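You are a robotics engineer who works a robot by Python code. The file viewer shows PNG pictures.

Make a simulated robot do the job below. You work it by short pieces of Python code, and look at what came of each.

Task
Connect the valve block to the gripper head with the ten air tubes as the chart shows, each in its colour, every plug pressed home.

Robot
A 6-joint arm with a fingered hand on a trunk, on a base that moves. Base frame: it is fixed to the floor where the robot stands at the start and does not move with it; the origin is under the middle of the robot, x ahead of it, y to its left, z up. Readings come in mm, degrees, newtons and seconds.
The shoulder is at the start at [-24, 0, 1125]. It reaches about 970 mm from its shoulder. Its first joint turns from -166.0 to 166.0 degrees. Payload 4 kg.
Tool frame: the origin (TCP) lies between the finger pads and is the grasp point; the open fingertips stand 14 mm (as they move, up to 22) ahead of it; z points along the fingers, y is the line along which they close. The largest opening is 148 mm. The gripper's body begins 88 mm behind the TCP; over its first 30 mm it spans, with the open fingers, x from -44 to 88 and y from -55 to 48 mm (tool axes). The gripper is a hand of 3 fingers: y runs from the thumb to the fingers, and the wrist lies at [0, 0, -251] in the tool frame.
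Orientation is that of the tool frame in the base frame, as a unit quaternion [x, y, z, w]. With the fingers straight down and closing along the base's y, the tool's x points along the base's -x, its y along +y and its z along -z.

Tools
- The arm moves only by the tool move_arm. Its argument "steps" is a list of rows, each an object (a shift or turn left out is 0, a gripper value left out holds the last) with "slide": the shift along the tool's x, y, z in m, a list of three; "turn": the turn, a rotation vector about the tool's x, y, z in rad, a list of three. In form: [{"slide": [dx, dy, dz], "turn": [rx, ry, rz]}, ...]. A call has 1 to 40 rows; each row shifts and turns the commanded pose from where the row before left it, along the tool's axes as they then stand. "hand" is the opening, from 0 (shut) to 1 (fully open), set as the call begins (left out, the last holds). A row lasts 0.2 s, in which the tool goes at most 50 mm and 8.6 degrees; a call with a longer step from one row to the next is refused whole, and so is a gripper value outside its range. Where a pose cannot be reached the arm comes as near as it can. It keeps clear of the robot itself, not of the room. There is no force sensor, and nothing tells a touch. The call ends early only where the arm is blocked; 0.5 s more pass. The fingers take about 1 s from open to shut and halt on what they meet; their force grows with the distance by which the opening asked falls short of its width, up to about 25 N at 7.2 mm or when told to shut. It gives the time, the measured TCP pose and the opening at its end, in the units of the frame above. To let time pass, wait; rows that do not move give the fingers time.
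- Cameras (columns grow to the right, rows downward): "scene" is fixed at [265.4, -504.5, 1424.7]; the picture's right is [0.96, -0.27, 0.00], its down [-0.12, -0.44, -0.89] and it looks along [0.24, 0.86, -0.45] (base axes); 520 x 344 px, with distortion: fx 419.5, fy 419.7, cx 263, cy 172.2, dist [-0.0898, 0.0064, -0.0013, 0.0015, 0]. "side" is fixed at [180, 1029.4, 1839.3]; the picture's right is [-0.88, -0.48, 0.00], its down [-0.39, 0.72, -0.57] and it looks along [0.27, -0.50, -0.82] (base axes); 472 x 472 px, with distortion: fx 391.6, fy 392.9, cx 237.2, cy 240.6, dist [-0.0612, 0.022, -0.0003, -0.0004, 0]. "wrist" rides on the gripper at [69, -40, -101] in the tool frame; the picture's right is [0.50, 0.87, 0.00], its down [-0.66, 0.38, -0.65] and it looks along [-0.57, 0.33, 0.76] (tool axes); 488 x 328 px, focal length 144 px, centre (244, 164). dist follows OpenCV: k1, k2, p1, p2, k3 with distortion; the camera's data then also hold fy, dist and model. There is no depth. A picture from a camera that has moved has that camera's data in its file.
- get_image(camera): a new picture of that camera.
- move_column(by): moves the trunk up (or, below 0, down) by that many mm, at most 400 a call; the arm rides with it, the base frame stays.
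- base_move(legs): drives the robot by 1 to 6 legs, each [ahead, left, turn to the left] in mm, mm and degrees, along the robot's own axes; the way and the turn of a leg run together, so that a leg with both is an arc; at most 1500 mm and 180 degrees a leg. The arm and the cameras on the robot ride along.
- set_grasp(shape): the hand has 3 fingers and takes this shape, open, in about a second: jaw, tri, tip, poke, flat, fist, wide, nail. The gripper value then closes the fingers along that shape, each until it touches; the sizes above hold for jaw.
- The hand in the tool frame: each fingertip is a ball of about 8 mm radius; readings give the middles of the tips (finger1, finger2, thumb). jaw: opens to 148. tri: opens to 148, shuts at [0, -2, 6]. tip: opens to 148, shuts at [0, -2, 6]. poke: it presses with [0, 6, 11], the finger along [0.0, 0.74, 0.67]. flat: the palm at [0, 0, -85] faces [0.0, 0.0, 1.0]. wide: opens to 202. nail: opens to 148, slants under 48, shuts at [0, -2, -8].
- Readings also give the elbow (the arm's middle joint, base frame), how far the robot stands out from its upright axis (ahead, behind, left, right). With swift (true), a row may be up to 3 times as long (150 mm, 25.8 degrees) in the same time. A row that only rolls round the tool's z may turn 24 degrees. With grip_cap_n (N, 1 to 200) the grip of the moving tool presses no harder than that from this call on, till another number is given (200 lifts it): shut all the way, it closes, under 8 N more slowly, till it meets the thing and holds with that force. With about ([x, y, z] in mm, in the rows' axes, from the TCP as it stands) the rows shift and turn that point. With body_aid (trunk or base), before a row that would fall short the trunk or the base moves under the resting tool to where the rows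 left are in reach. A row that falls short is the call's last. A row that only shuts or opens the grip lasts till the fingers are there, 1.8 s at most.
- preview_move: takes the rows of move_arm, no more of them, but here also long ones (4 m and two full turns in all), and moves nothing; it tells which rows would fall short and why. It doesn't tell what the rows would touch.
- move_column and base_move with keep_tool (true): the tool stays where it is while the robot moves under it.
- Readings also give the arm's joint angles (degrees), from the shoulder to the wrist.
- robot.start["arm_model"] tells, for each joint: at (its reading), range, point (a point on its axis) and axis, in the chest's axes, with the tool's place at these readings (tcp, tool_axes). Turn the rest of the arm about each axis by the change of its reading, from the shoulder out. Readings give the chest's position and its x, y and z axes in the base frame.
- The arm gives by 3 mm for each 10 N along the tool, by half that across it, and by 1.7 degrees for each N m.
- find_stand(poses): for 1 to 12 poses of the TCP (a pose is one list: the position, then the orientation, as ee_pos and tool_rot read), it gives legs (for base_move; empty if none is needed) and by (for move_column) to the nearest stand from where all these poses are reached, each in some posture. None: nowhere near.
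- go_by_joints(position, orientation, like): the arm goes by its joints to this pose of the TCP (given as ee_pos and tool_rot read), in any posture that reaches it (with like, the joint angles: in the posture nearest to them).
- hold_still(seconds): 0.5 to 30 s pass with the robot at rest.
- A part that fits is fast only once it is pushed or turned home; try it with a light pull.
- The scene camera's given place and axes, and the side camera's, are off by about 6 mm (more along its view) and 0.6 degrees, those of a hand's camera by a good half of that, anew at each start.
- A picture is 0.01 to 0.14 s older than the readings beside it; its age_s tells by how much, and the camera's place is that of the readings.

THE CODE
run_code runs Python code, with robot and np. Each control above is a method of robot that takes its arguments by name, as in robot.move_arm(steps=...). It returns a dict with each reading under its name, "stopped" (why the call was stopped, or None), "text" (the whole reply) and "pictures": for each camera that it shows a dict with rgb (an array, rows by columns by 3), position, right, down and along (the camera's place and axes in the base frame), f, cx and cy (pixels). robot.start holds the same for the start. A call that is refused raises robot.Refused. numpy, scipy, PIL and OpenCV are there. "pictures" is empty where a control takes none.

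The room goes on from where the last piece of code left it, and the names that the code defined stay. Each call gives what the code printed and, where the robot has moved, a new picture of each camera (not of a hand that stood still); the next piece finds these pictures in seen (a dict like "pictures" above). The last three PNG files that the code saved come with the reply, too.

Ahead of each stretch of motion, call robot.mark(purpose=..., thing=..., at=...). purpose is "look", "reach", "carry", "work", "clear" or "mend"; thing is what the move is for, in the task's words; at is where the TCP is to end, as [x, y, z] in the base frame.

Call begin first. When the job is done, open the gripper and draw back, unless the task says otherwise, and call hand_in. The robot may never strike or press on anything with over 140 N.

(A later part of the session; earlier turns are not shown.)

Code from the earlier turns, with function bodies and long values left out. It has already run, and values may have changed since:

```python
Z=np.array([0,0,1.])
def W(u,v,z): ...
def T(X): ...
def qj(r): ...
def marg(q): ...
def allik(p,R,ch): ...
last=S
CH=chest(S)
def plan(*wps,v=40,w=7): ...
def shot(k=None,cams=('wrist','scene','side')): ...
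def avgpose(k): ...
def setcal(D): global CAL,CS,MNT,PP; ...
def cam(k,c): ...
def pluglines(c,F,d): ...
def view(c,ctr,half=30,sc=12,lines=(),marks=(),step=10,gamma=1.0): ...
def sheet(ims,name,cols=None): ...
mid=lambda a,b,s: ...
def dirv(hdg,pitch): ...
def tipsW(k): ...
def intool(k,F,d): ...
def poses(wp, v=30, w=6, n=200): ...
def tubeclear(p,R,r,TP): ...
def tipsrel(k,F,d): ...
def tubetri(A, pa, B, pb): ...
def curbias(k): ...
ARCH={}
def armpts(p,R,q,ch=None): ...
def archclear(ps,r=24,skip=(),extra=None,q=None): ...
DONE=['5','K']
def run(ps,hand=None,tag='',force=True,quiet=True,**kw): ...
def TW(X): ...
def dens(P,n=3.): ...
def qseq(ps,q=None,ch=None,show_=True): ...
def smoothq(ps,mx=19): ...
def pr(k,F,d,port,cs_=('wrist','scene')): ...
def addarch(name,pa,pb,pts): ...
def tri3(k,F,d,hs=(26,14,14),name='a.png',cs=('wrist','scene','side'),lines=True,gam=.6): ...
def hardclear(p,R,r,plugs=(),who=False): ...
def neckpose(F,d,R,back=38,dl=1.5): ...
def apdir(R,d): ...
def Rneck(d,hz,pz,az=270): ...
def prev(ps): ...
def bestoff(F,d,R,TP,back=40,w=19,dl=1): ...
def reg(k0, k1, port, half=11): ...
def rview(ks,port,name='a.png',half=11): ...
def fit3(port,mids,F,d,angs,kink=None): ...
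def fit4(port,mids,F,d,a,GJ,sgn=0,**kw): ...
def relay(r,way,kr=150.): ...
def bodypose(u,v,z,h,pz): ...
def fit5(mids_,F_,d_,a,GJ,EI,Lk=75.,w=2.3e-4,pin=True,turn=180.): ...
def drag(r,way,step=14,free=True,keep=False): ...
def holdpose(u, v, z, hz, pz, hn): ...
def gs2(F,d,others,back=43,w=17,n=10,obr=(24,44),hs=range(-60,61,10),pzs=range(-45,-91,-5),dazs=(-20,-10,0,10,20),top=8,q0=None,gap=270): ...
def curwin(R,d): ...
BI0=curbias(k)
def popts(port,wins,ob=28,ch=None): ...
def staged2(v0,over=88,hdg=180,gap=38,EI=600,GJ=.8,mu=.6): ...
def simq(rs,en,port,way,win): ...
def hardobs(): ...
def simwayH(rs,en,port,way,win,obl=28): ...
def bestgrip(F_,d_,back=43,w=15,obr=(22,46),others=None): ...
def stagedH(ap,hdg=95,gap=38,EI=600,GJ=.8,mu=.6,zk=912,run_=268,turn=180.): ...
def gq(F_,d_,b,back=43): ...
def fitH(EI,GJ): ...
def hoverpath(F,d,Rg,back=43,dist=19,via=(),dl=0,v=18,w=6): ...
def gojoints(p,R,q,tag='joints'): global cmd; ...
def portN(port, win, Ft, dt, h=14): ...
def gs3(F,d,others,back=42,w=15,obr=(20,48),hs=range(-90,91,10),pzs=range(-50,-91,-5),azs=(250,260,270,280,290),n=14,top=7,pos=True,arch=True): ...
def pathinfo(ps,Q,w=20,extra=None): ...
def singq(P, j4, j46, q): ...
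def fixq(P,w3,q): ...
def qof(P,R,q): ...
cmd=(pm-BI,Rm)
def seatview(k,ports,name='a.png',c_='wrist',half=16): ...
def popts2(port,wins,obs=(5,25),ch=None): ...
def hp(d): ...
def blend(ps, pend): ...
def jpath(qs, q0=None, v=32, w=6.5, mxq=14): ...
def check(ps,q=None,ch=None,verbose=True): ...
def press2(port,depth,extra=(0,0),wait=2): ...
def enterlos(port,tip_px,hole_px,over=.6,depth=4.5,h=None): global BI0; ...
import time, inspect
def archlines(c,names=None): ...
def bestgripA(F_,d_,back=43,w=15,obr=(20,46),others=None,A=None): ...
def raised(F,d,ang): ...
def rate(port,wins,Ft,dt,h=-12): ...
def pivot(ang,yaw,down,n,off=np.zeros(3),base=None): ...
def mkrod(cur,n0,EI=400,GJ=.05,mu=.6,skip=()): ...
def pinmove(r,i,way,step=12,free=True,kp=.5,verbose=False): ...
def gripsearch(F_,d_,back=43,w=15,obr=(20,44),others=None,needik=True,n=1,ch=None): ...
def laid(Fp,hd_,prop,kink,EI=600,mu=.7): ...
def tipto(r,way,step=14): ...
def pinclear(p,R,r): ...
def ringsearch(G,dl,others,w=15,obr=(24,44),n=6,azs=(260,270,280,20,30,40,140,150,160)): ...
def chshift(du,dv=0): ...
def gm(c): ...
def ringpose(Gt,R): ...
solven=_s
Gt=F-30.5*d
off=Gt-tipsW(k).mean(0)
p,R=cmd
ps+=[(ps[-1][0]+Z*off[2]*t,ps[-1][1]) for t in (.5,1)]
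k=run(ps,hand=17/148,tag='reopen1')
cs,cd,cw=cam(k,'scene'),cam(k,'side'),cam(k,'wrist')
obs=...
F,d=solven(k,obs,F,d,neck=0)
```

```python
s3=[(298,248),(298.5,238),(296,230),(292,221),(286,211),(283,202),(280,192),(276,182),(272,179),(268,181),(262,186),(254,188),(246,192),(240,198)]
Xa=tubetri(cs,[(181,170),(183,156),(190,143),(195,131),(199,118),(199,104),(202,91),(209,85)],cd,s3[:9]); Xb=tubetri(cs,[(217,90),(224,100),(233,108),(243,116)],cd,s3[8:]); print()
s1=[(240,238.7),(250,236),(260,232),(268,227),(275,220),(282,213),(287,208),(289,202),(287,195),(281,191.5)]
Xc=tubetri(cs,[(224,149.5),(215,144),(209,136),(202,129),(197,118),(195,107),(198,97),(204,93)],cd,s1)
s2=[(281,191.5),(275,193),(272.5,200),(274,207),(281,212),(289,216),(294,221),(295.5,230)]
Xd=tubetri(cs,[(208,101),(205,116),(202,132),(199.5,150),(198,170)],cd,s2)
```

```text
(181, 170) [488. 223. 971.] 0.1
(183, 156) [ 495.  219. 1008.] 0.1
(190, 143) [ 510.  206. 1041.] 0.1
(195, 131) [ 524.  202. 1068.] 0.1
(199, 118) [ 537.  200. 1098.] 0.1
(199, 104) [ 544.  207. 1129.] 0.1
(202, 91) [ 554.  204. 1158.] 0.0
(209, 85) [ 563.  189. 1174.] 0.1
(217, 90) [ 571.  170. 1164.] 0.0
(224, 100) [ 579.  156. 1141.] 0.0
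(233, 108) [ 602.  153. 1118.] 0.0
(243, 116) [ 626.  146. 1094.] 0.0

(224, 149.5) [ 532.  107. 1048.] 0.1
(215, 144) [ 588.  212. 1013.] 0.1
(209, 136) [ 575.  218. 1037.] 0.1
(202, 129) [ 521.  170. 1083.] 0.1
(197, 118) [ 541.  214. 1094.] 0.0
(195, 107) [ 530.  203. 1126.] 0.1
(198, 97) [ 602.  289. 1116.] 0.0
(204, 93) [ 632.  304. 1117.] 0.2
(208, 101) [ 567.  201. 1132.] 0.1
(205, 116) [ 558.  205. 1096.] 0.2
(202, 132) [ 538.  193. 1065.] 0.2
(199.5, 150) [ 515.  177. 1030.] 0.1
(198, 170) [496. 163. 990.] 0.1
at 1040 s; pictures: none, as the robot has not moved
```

```python
addarch('3A','A','3',[(488,223,971),(495,219,1008),(510,206,1041),(524,202,1068),(537,200,1098),(544,207,1129),(554,204,1158),(563,189,1174),(571,170,1164),(579,156,1141),(602,153,1118),(626,146,1094),(660,148,1055),(678,148,1020),(686,148,989)])
own=TW(dens(np.array([(588,212,1013),(570,218,1040),(552,217,1066),(538,212,1094),(530,203,1126),(540,200,1148),(558,200,1150),(567,201,1132),(558,205,1096),(538,193,1065),(515,177,1030),(496,163,990),(486,160,945)],float),4))
dl=dirv(349,-30); res=[]; A=np.vstack(list(ARCH.values())+[own])
for hz in range(290,361,7):
    for pz in (-42,-47,-52,-57,-62):
        for az in (270,150,30):
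            R=Rneck(dl,hz,pz,az); ob=np.degrees(np.arccos(dl@R[:,2]))
            if ob>42: continue
            p,_=neckpose(F,d,R,back=42,dl=0); c=hardclear(p,R,15.5,DONE,True); qs=[q for q in allik(p,R,CH) if marg(q).min()>0]
            if not qs: continue
            q=min(qs,key=lambda q:np.abs(q-qj(last)).max()); Ap=armpts(p,R,q); a=min(tubeclear(p,R,15.5,A),(np.linalg.norm(Ap[:,None,:3]-A[None],axis=2).min(1)-Ap[:,3]-3).min())
            res.append((round(min(c[0],a+6,8)-max(0,ob-28)*.3,1),c,round(a),round(ob),hz,pz,az,q.round().astype(int).tolist()))
res.sort(reverse=True)
for x in res[:8]: print(x)
print([x for x in res if x[6]==270][:3])
```

```text
3A length 506
(8.0, (22.7, 'valve', 'f2.0'), 4, 28, 318, -42, 30, [-21, 27, 111, -83, 44, 117])
(8.0, (22.7, 'valve', 'f1.0'), 4, 28, 318, -42, 270, [-21, 27, 111, 97, -44, 57])
(np.float64(7.6), (22.8, 'valve', 'f2.0'), 3, 29, 318, -47, 30, [-20, 26, 109, -75, 41, 117])
(np.float64(7.6), (22.8, 'valve', 'f1.0'), 3, 29, 318, -47, 270, [-20, 26, 109, 105, -41, 57])
(np.float64(6.9), (23.2, 'valve', 'f2.0'), 3, 32, 318, -52, 30, [-18, 26, 107, -65, 38, 114])
(np.float64(6.9), (23.2, 'valve', 'f1.0'), 3, 32, 318, -52, 270, [-18, 26, 107, 115, -38, 54])
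(np.float64(6.6), (23.4, 'valve', 'f2.0'), 13, 33, 311, -42, 30, [-22, 30, 106, -76, 50, 109])
(np.float64(6.6), (23.4, 'valve', 'f1.0'), 13, 33, 311, -42, 270, [-22, 30, 106, 104, -50, 49])
[(8.0, (22.7, 'valve', 'f1.0'), 4, 28, 318, -42, 270, [-21, 27, 111, 97, -44, 57]), (np.float64(7.6), (22.8, 'valve', 'f1.0'), 3, 29, 318, -47, 270, [-20, 26, 109, 105, -41, 57]), (np.float64(6.9), (23.2, 'valve', 'f1.0'), 3, 32, 318, -52, 270, [-18, 26, 107, 115, -38, 54])]
at 1040 s; pictures: none, as the robot has not moved
```

```python
BI=curbias(k)
Rg=Rneck(dl,318,-50,30); g=neckpose(F,d,Rg,back=42,dl=0); ad=apdir(Rg,dl); print(T(g[0]).round(),T(ad).round(2))
q0=qj(last); qe=qof(g[0]+ad*24,Rg,np.array([-19,26,108,-69,39,115.])); qm=qof(W(660,228,1018),mid(cmd[1],Rg,.5),(q0+qe)/2); print(qe.round(),qm.round())
ps,Q=jpath([qm,qe],v=20,w=6); ps=blend(ps,(g[0]+ad*24-BI,Rg)); tb=np.vstack([own,F-np.arange(-14,100,3)[:,None]*d]); pathinfo(ps,Q,w=16,extra=tb); prev(ps)
robot.mark(purpose='mend',thing='plug at port 1',at=g[0].round().tolist())
k=run(ps,hand=15.5/148,tag='hoverneck1'); time.sleep(.4); shot(k); tri3(k,F,d,hs=(36,20,20))
```

```text
[638. 213. 981.] [-0.13  0.47  0.87]
[-20.  24. 107. -66.  41. 112.] [-16.  34.  77. -30.  65. 130.]
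rows 21 hard [26, 32, 37, 40, 44, 47, 50, 53, 55, 57, 58, 59, 58, 58, 57, 57, 55, 51, 48, 44, 42]
tubes [0, 6, 13, 15, 17, 18, 19, 21, 22, 23, 25, 28, 30, 30, 27, 24, 21, 16, 11, 7, 4]
tcp [[676, 202, 998], [672, 213, 1001], [668, 222, 1005], [664, 229, 1009], [661, 232, 1014], [660, 225, 1020], [659, 219, 1023], [657, 217, 1023], [654, 218, 1019], [646, 221, 1012], [635, 225, 1002]]
preview: every row is in reach | fingertips at the last pose, as now bent (base frame): [[456.0, 517.0, 1004.0], [450.0, 490.0, 1004.0], [435.0, 507.0, 988.0]]
t=1044.4 stop: None TCP(uvz) [ 633.69  225.42 1002.3 ] err(uvz) [ 8.17  2.42 -5.21] rot [-0.25 -0.02 -0.03] w 15.1 [[14.1, 7.5, 5.5], [-14.2, 8.8, 6.2], [0.0, -14.5, 6.3]] q [-20.  24. 107. -66.  42. 113.]
wrist {'tip': (256.7, 109.8), 'front': (251.4, 116.3), 'rear': (241.2, 129.1), 'end': (237.9, 133.1)}
scene {'tip': (248.0, 156.3), 'front': (244.0, 155.1), 'rear': (236.8, 153.0), 'end': (234.7, 152.4)}
side {'tip': (224.3, 240.9), 'front': (228.6, 240.4), 'rear': (236.2, 239.4), 'end': (238.4, 239.1)}
at 1044 s; pictures: scene, wrist, side, a.png
```

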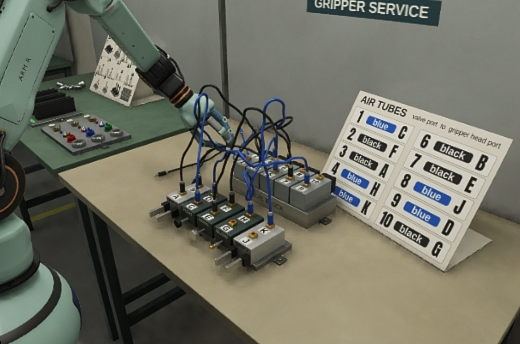

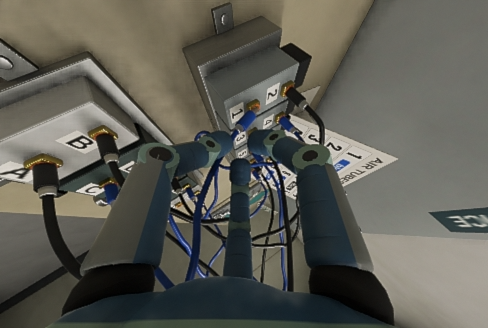

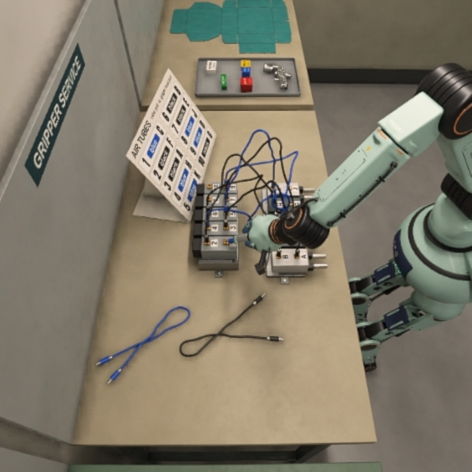

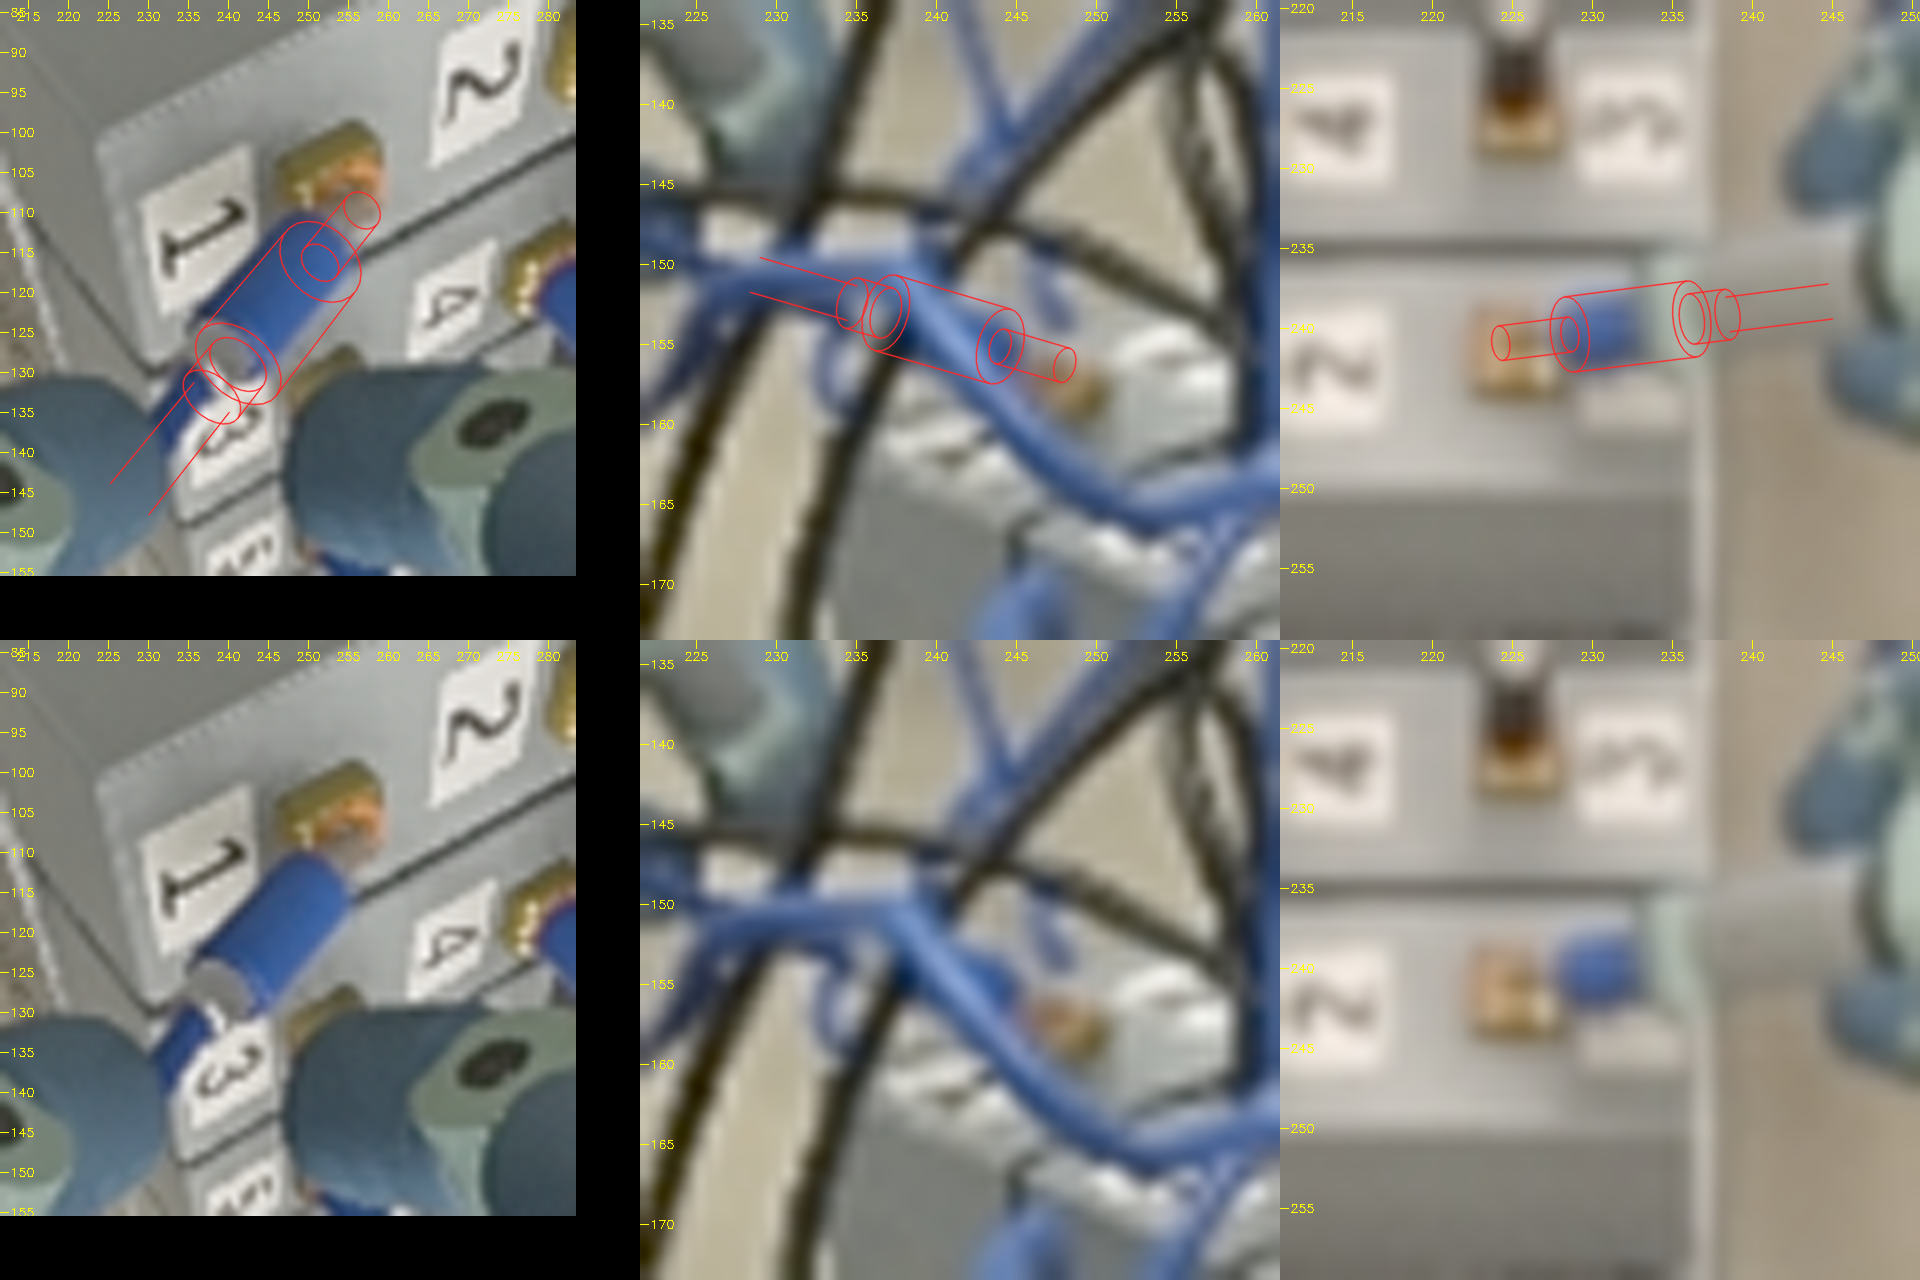

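```python
obs=[('wrist','tip',(255.6,108.7),.4),('wrist','front',(250.3,115.0),.3),('wrist','rear',(240,127.8),.3),('wrist','end',(236.6,131.7),.4),('side','front',(228.6,240.3),.5),('side','rear',(236.5,239.2),.5),('side','end',(238.8,238.8),.5),('scene','front',(244,155.2),.6)]
F,d=solven(k,obs,F,d,neck=0); print((T(F+14*d)-T(PP['1'])).round(1),T(F).round(1),hp(d))
BI=curbias(k); g=neckpose(F,d,Rg,back=42,dl=0); w_=d-(d@Rg[:,2])*Rg[:,2]; w_/=np.linalg.norm(w_)
k=run(plan((g[0]+w_*.7-BI,Rg),v=6),hand=15.5/148,tag='downneck'); tipsrel(k,F,d); cw0=cam(k,'wrist'); p=cmd[0]; L0=pluglines(cw0,F,d)
k=run([(p,Rg),(p+w_*.5,Rg)]+[(p+w_*t,Rg) for t in (3.5,7,10)],hand=7.5/148,tag='ring',grip_cap_n=14); print(last['grip_width'])
cw=cam(k,'wrist'); sheet([view(cw0,(245,138),36,12,L0,step=5,gamma=.8),view(cw,(245,138),36,12,step=5,gamma=.8)],'a.png',2)
```

```text
res [ 0.2 -0.2  0.1  0.5 -0.2  0.2  0.1  0.5 -0.1  0.9 -0.6  1.1 -0.7  1.3  0.2  1.3  0.   0.   0. ] back 58.5
[ 2.6 -0.5 -1.4] [676.8 202.  954.5] (348, -27)
t=1046.1 stop: None TCP(uvz) [639.6  211.44 980.  ] err(uvz) [ 9.51  0.33 -4.02] rot [-0.22  0.05 -0.21] w 15.1 [[14.1, 7.5, 5.5], [-14.2, 8.8, 6.2], [0.0, -14.5, 6.3]] q [-19.  26. 108. -70.  39. 116.]
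tips: dist to axis [15.  17.2 12.2] along [-33.2 -44.6 -45.2]
t=1048.0 stop: None TCP(uvz) [643.9  216.25 985.  ] err(uvz) [ 5.09  1.77 -2.57] rot [-0.3  -0.11 -0.29] w 9.6 [[6.9, 4.5, 4.1], [-9.4, 5.5, 4.1], [-0.5, -10.2, 5.5]] q [-19.  27. 106. -68.  40. 114.]
9.6
at 1048 s; pictures: scene, wrist, side, a.png
```

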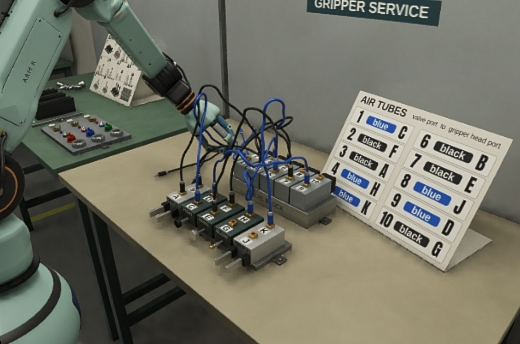

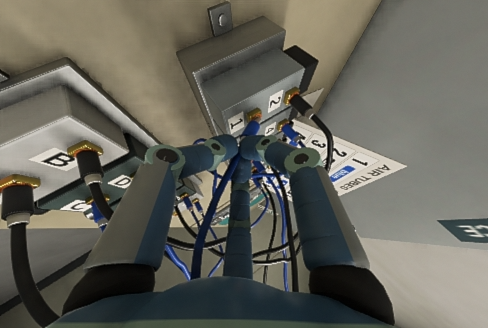

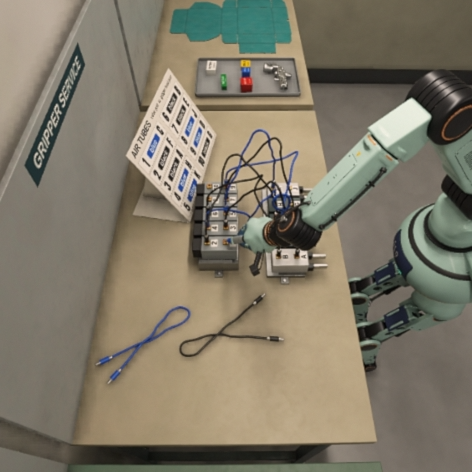

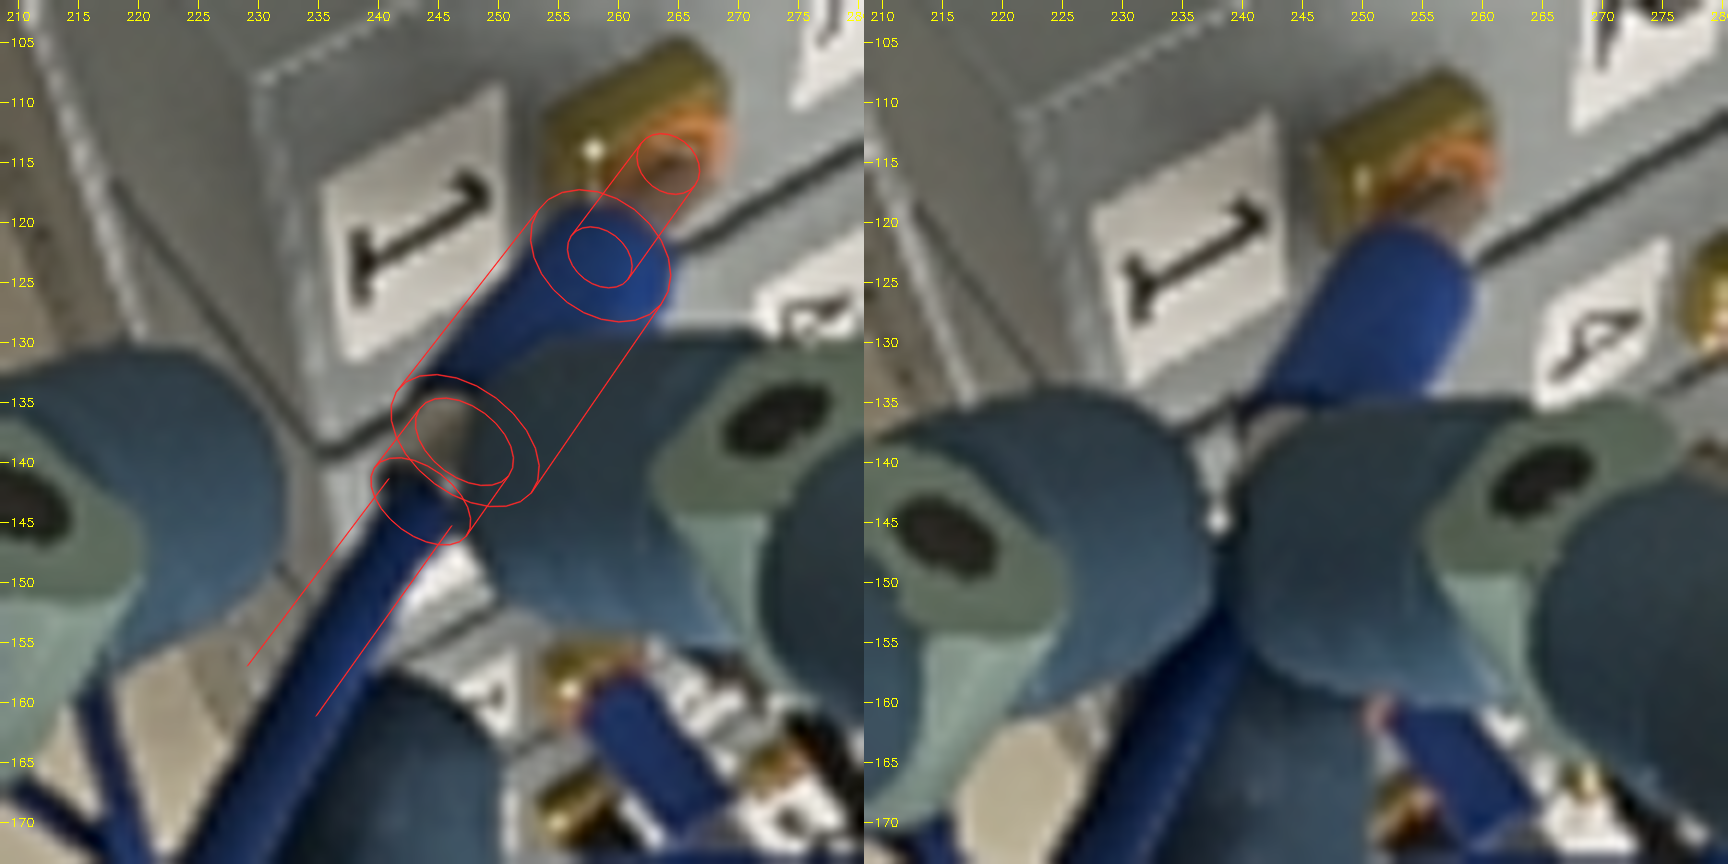

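```python
p,R=cmd
k=run([(p-d*4,R),(p-d*7+Z*2,R),(p-d*9+Z*7,R),(p-d*10+Z*13,R)],tag='backoff')
k=run([cmd]*3,hand=3.5/148,tag='firm',grip_cap_n=14); print(last['grip_width'])
p,R=avgpose(k); d=dirv(342,-36); F=tipsW(k).mean(0)+40*d; tri3(k,F,d,hs=(26,20,20))
```

```text
t=1049.3 stop: None TCP(uvz) [ 638.73  217.66 1000.8 ] err(uvz) [ 8.6   1.32 -4.38] rot [ 0.    0.02 -0.05] w 8.3 [[8.1, 5.9, 4.7], [-8.1, 4.6, 4.6], [0.0, -10.8, 4.6]] q [-19.  24. 107. -66.  41. 112.]
t=1050.3 stop: None TCP(uvz) [ 638.56  217.76 1000.8 ] err(uvz) [ 8.42  1.42 -4.38] rot [ 0.    0.02 -0.05] w 8.4 [[6.8, 4.2, 4.0], [-8.1, 4.6, 4.6], [-0.2, -10.4, 4.8]] q [-19.  24. 107. -66.  41. 112.]
8.4
wrist {'tip': (256.5, 117.9), 'front': (252.7, 125.6), 'rear': (244.9, 141.2), 'end': (242.3, 146.3)}
scene {'tip': (245.4, 151.7), 'front': (241.5, 149.6), 'rear': (234.5, 146.0), 'end': (232.5, 145.0)}
side {'tip': (226.6, 238.6), 'front': (230.5, 237.8), 'rear': (237.4, 236.6), 'end': (239.5, 236.2)}
at 1050 s; pictures: scene, wrist, side, a.png
```

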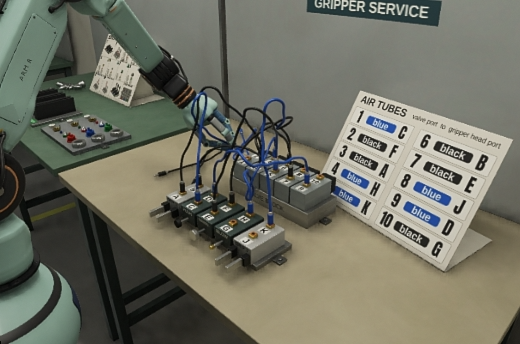

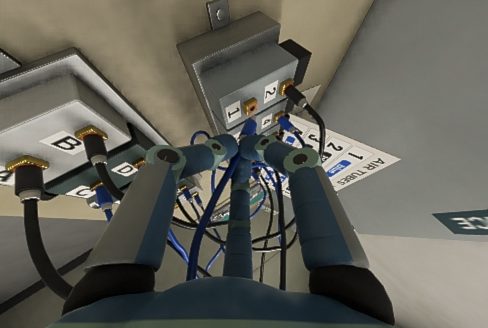

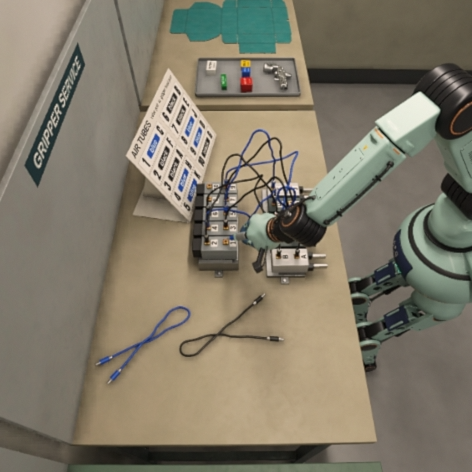

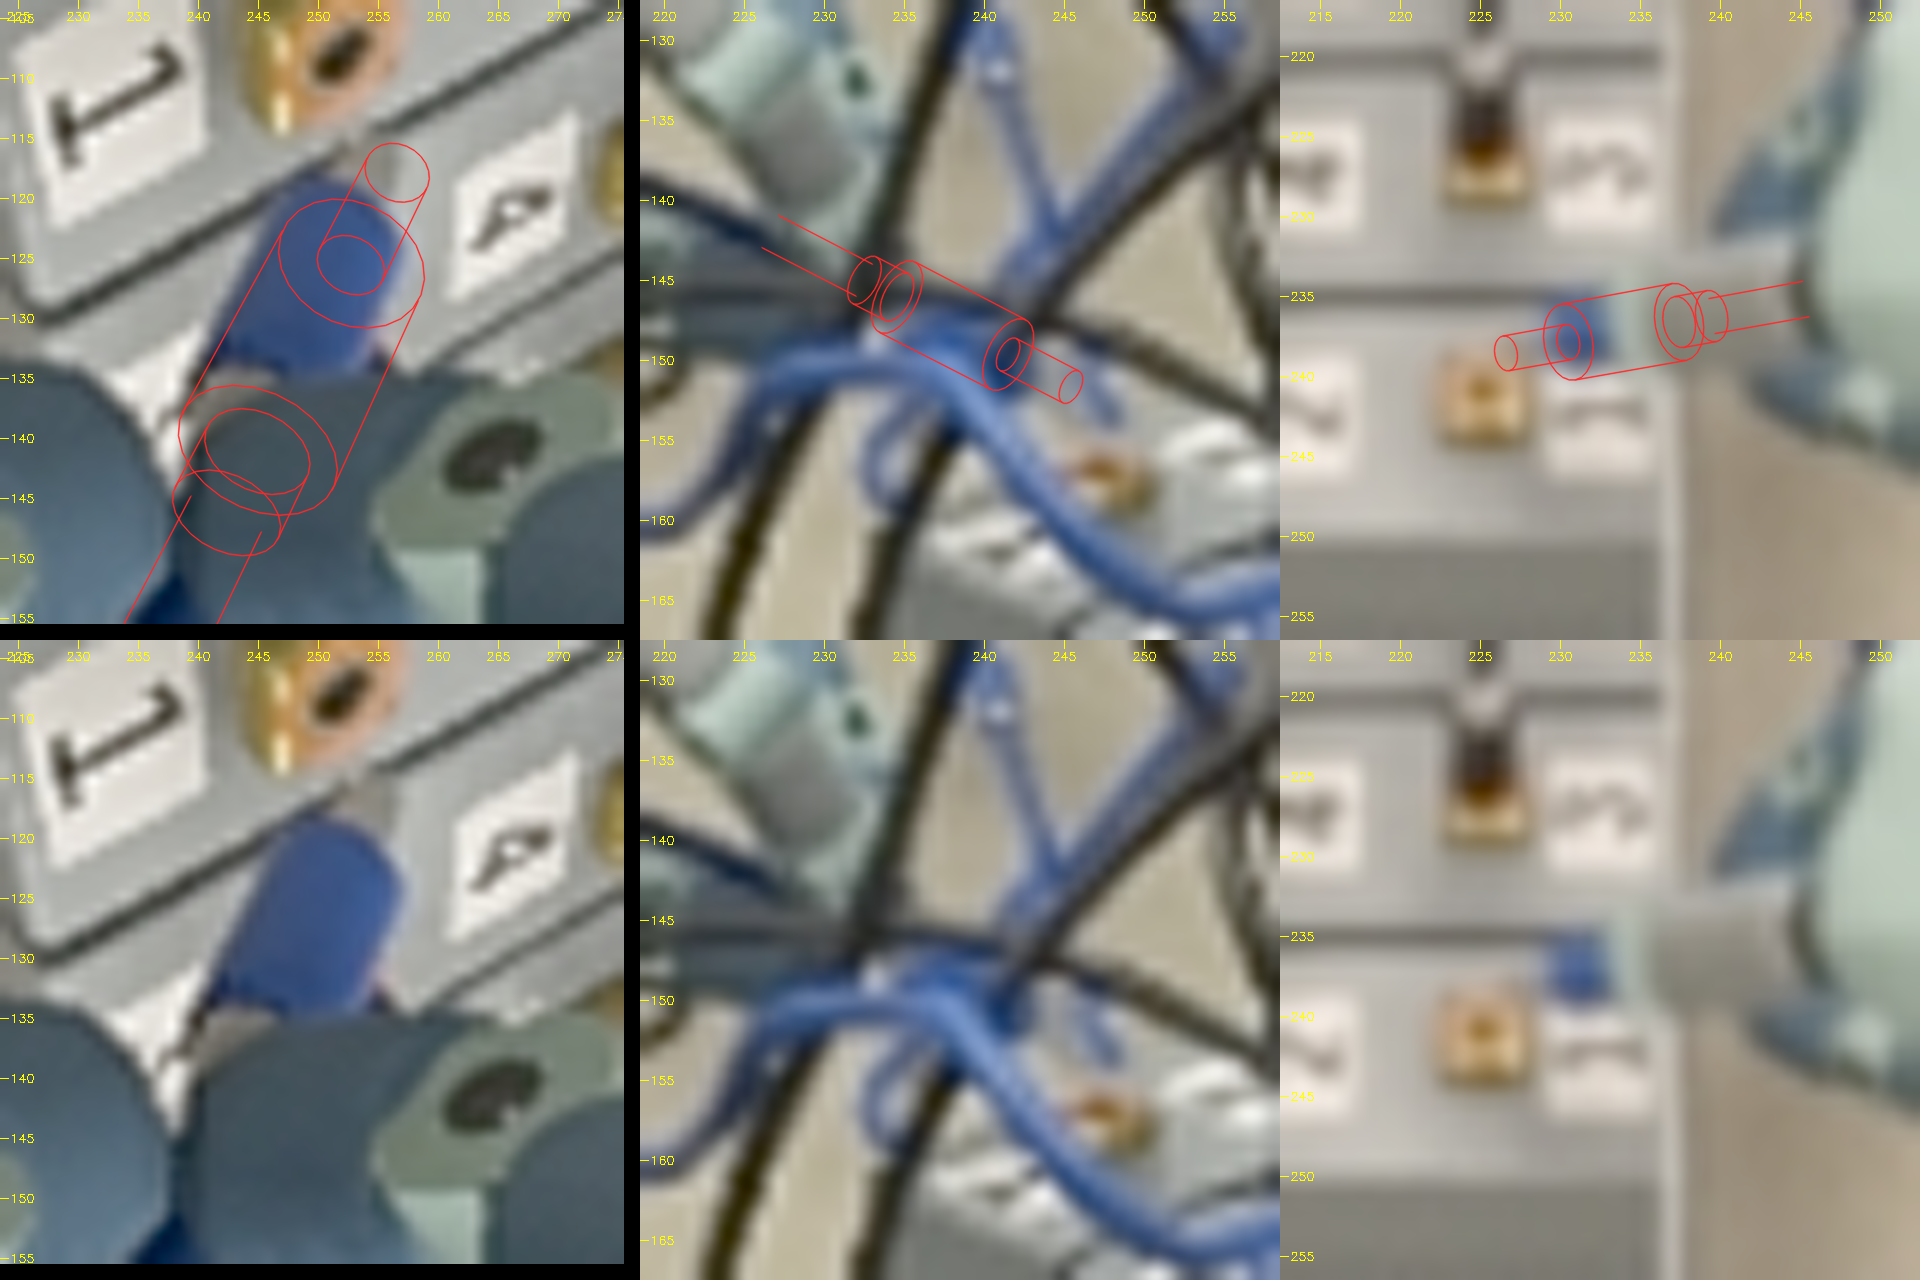

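```python
obs=[('wrist','tip',(254,116.3),.7),('wrist','front',(251.2,124),.4),('wrist','rear',(244.3,139.3),.8),('side','front',(230.3,237),.5),('scene','front',(241.3,150.3),.5)]
F,d=solven(k,obs,F,d); Ft,dt=intool(k,F,d); print(T(F).round(1),hp(d))
rate('1',[150,165,180,195,210,225,240,255],Ft,dt,h=14); rate('1',[165,195,225,240,255],Ft,dt,h=-14)
```

```text
res [ 0.6  0.3 -0.1  0.3  0.3  0.3  0.4  2.5  0.8  0.7  0.  -0.1  0. ] back 41.9
in tool F [12.25  5.65 43.93] d [0.3  0.15 0.94] a' 70 az 27
[671.2 205.1 970.9] (341, -39)
150 {'2F': (-6, 71), '3A': (9, 33)} (35.3, 'plug2', 'f0.2') [[1, 57, 31, 10, 102, 93]]
165 {'2F': (-11, 76), '3A': (8, 4)} (32.1, 'plug2', 'f0.3') [[-1, 63, 18, 6, 110, 80]]
180 no reach
195 no reach
210 {'2F': (0, 89)} (33.4, 'plug2', 'f0.2') [[-6, 59, 26, -9, 105, 39]]
225 {'2F': (0, 94)} (36.8, 'plug2', 'f0.0') [[-8, 54, 37, -13, 98, 26]]
240 {'2F': (0, 99)} (40.3, 'plug2', 'f0.0') [[-9, 49, 46, -16, 90, 15], [-9, 49, 46, 164, -90, -165]]
255 {'2F': (2, 103)} (44.3, 'plug2', 'f0.0') [[-10, 45, 55, -19, 82, 3]]
165 {'2F': (-1, 50), '3A': (1, 1)} (10.4, 'plug2', 'f0.6') [[-1, 61, 26, 5, 104, 79]]
195 {'2F': (-1, 60), '3A': (7, -4)} (7.9, 'plug2', 'f0.6') [[-4, 63, 23, -4, 106, 52]]
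225 {'2F': (-5, 70)} (21.6, 'plug2', 'f0.4') [[-8, 55, 40, -13, 94, 27]]
240 {'2F': (-8, 75)} (24.2, 'plug3', 'f1.0') [[-9, 50, 49, -16, 86, 16], [-9, 50, 49, 164, -86, -164]]
255 {'2F': (-10, 80)} (26.4, '1', 'f0.0') [[-10, 46, 57, -19, 79, 4]]
at 1050 s; pictures: none, as the robot has not moved
```

```python
BI=curbias(k); pe,Re=portN('1',228,Ft,dt,h=12); Rm=mid(cmd[1],Re,.5); pm=W(680,212,982)-Rm@Ft
ps=smoothq(poses([(pm-BI,Rm),(pe-BI,Re)],v=18,w=6)); Q=qseq(ps); pathinfo(ps,Q,w=6); prev(ps)
robot.mark(purpose='carry',thing='plug of the blue air tube to port 1',at=pe.round().tolist())
k=run(ps,tag='over1'); time.sleep(.6); shot(k); print(last['grip_width'])
p,R=avgpose(k); F,d=p+R@Ft,R@dt; tri3(k,F,d,hs=(22,14,14)); pr(k,F,d,'1',('wrist',))
```

```text
j3 [106, 102, 97, 91, 85, 78, 71, 63, 54, 47, 44]
j4 [-61, -50, -40, -33, -27, -22, -19, -16, -14, -14, -14]
j5 [41, 43, 46, 51, 57, 63, 70, 77, 86, 91, 94]
j6 [105, 90, 77, 65, 56, 48, 41, 35, 29, 26, 25]
rows 11 hard [45, 52, 58, 61, 61, 59, 55, 51, 46, 42, 41]
tubes [29, 34, 29, 26, 25, 26, 27, 17, 7, 1, -1]
tcp [[641, 218, 1005], [651, 218, 1018], [662, 218, 1024], [672, 214, 1024], [683, 206, 1023], [688, 201, 1021]]
preview: every row is in reach | fingertips at the last pose, as now bent (base frame): [[503.0, 518.0, 1015.0], [508.0, 503.0, 1019.0], [491.0, 508.0, 1018.0]]
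t=1053.2 stop: None TCP(uvz) [ 686.96  201.84 1021.9 ] err(uvz) [ 7.69  2.06 -3.64] rot [-0.25 -0.04 -0.15] w 7.3 [[7.6, 4.0, 4.4], [-8.1, 4.6, 4.6], [0.5, -10.6, 5.0]] q [ -8.  53.  39. -14.  96.  24.]
7.3
wrist {'tip': (254.4, 116.5), 'front': (251.2, 124.1), 'rear': (244.6, 139.5), 'end': (242.4, 144.6)}
scene {'tip': (247.1, 152.7), 'front': (246.9, 147.9), 'rear': (246.7, 139.5), 'end': (246.6, 137.1)}
side {'tip': (225.4, 238.4), 'front': (225.3, 235.4), 'rear': (225.1, 230.2), 'end': (225.0, 228.7)}
wrist {'tip': (254.4, 116.5), 'front': (251.2, 124.1), 'rear': (244.6, 139.5), 'end': (242.4, 144.6)} hole [258.1 110.1]
at 1053 s; pictures: scene, wrist, side, a.png
```

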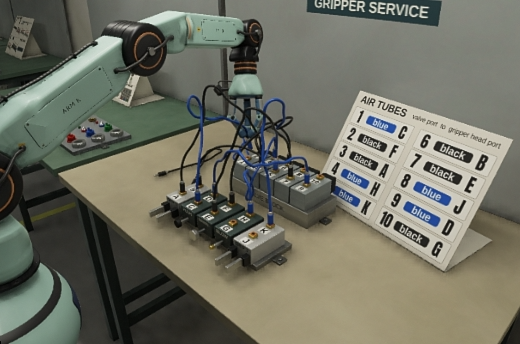

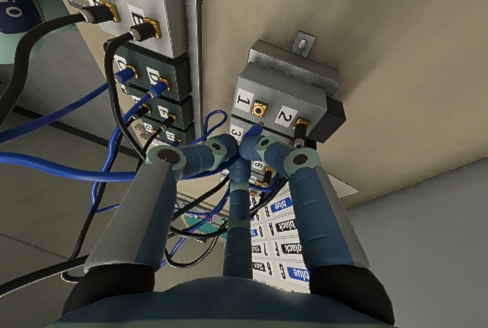

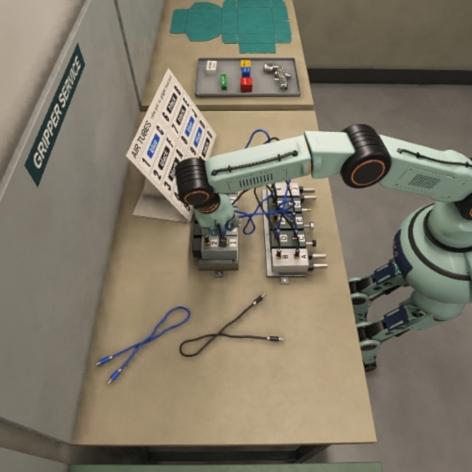

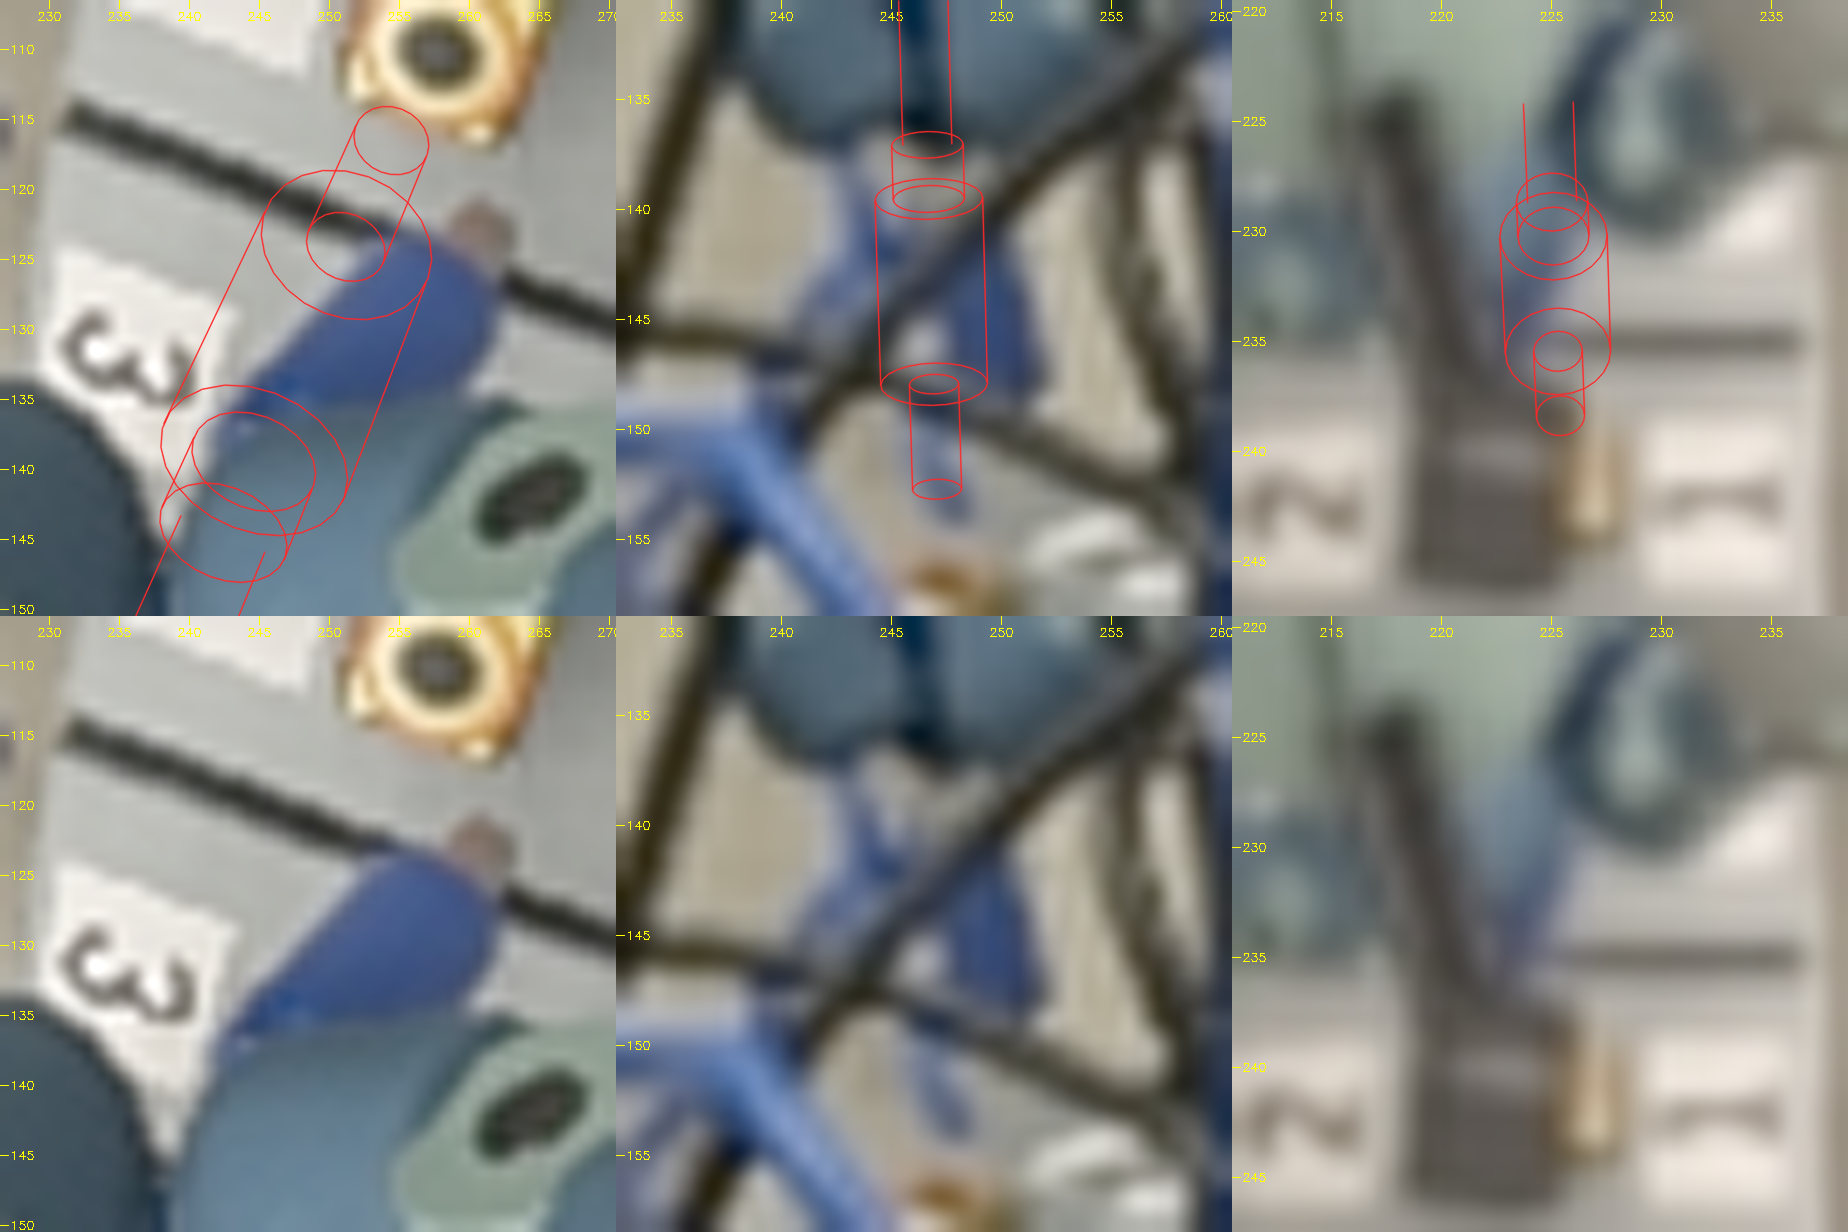

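```python
obs=[('wrist','tip',(260.7,123.5),.5),('wrist','front',(256.3,128.8),.4),('wrist','rear',(246.5,140.5),1.),('scene','front',(249.8,148),.4),('scene','end',(247.2,137.2),.6)]
F,d=solven(k,obs,F,d); Ft,dt=intool(k,F,d); print(T(F).round(1),hp(d))
k=run([cmd]*3,hand=0,tag='lock',grip_cap_n=14); print(last['grip_width']); tri3(k,F,d,hs=(22,14,14))
```

```text
res [ 0.  -0.4 -0.2  0.4  0.5  0.1  0.  -0.3 -0.1  0.5  0.5  0.   0.1] back 43.1
in tool F [10.29 13.28 44.12] d [0.23 0.35 0.91] a' 65 az 56
[692.  195.3 975.5] (327, -78)
t=1053.9 stop: None TCP(uvz) [ 687.13  201.74 1021.8 ] err(uvz) [ 7.87  1.97 -3.74] rot [-0.38 -0.1  -0.29] w 7.2 [[7.6, 4.0, 4.4], [-8.1, 4.6, 4.6], [0.5, -10.6, 5.0]] q [ -8.  53.  39. -14.  96.  24.]
7.2
wrist {'tip': (260.6, 123.2), 'front': (256.2, 128.9), 'rear': (246.9, 140.5), 'end': (243.8, 144.4)}
scene {'tip': (251.0, 152.5), 'front': (249.8, 147.9), 'rear': (247.7, 139.8), 'end': (247.1, 137.5)}
side {'tip': (222.1, 236.8), 'front': (222.8, 234.4), 'rear': (224.2, 230.1), 'end': (224.6, 228.8)}
at 1054 s; pictures: scene, wrist, side, a.png
```

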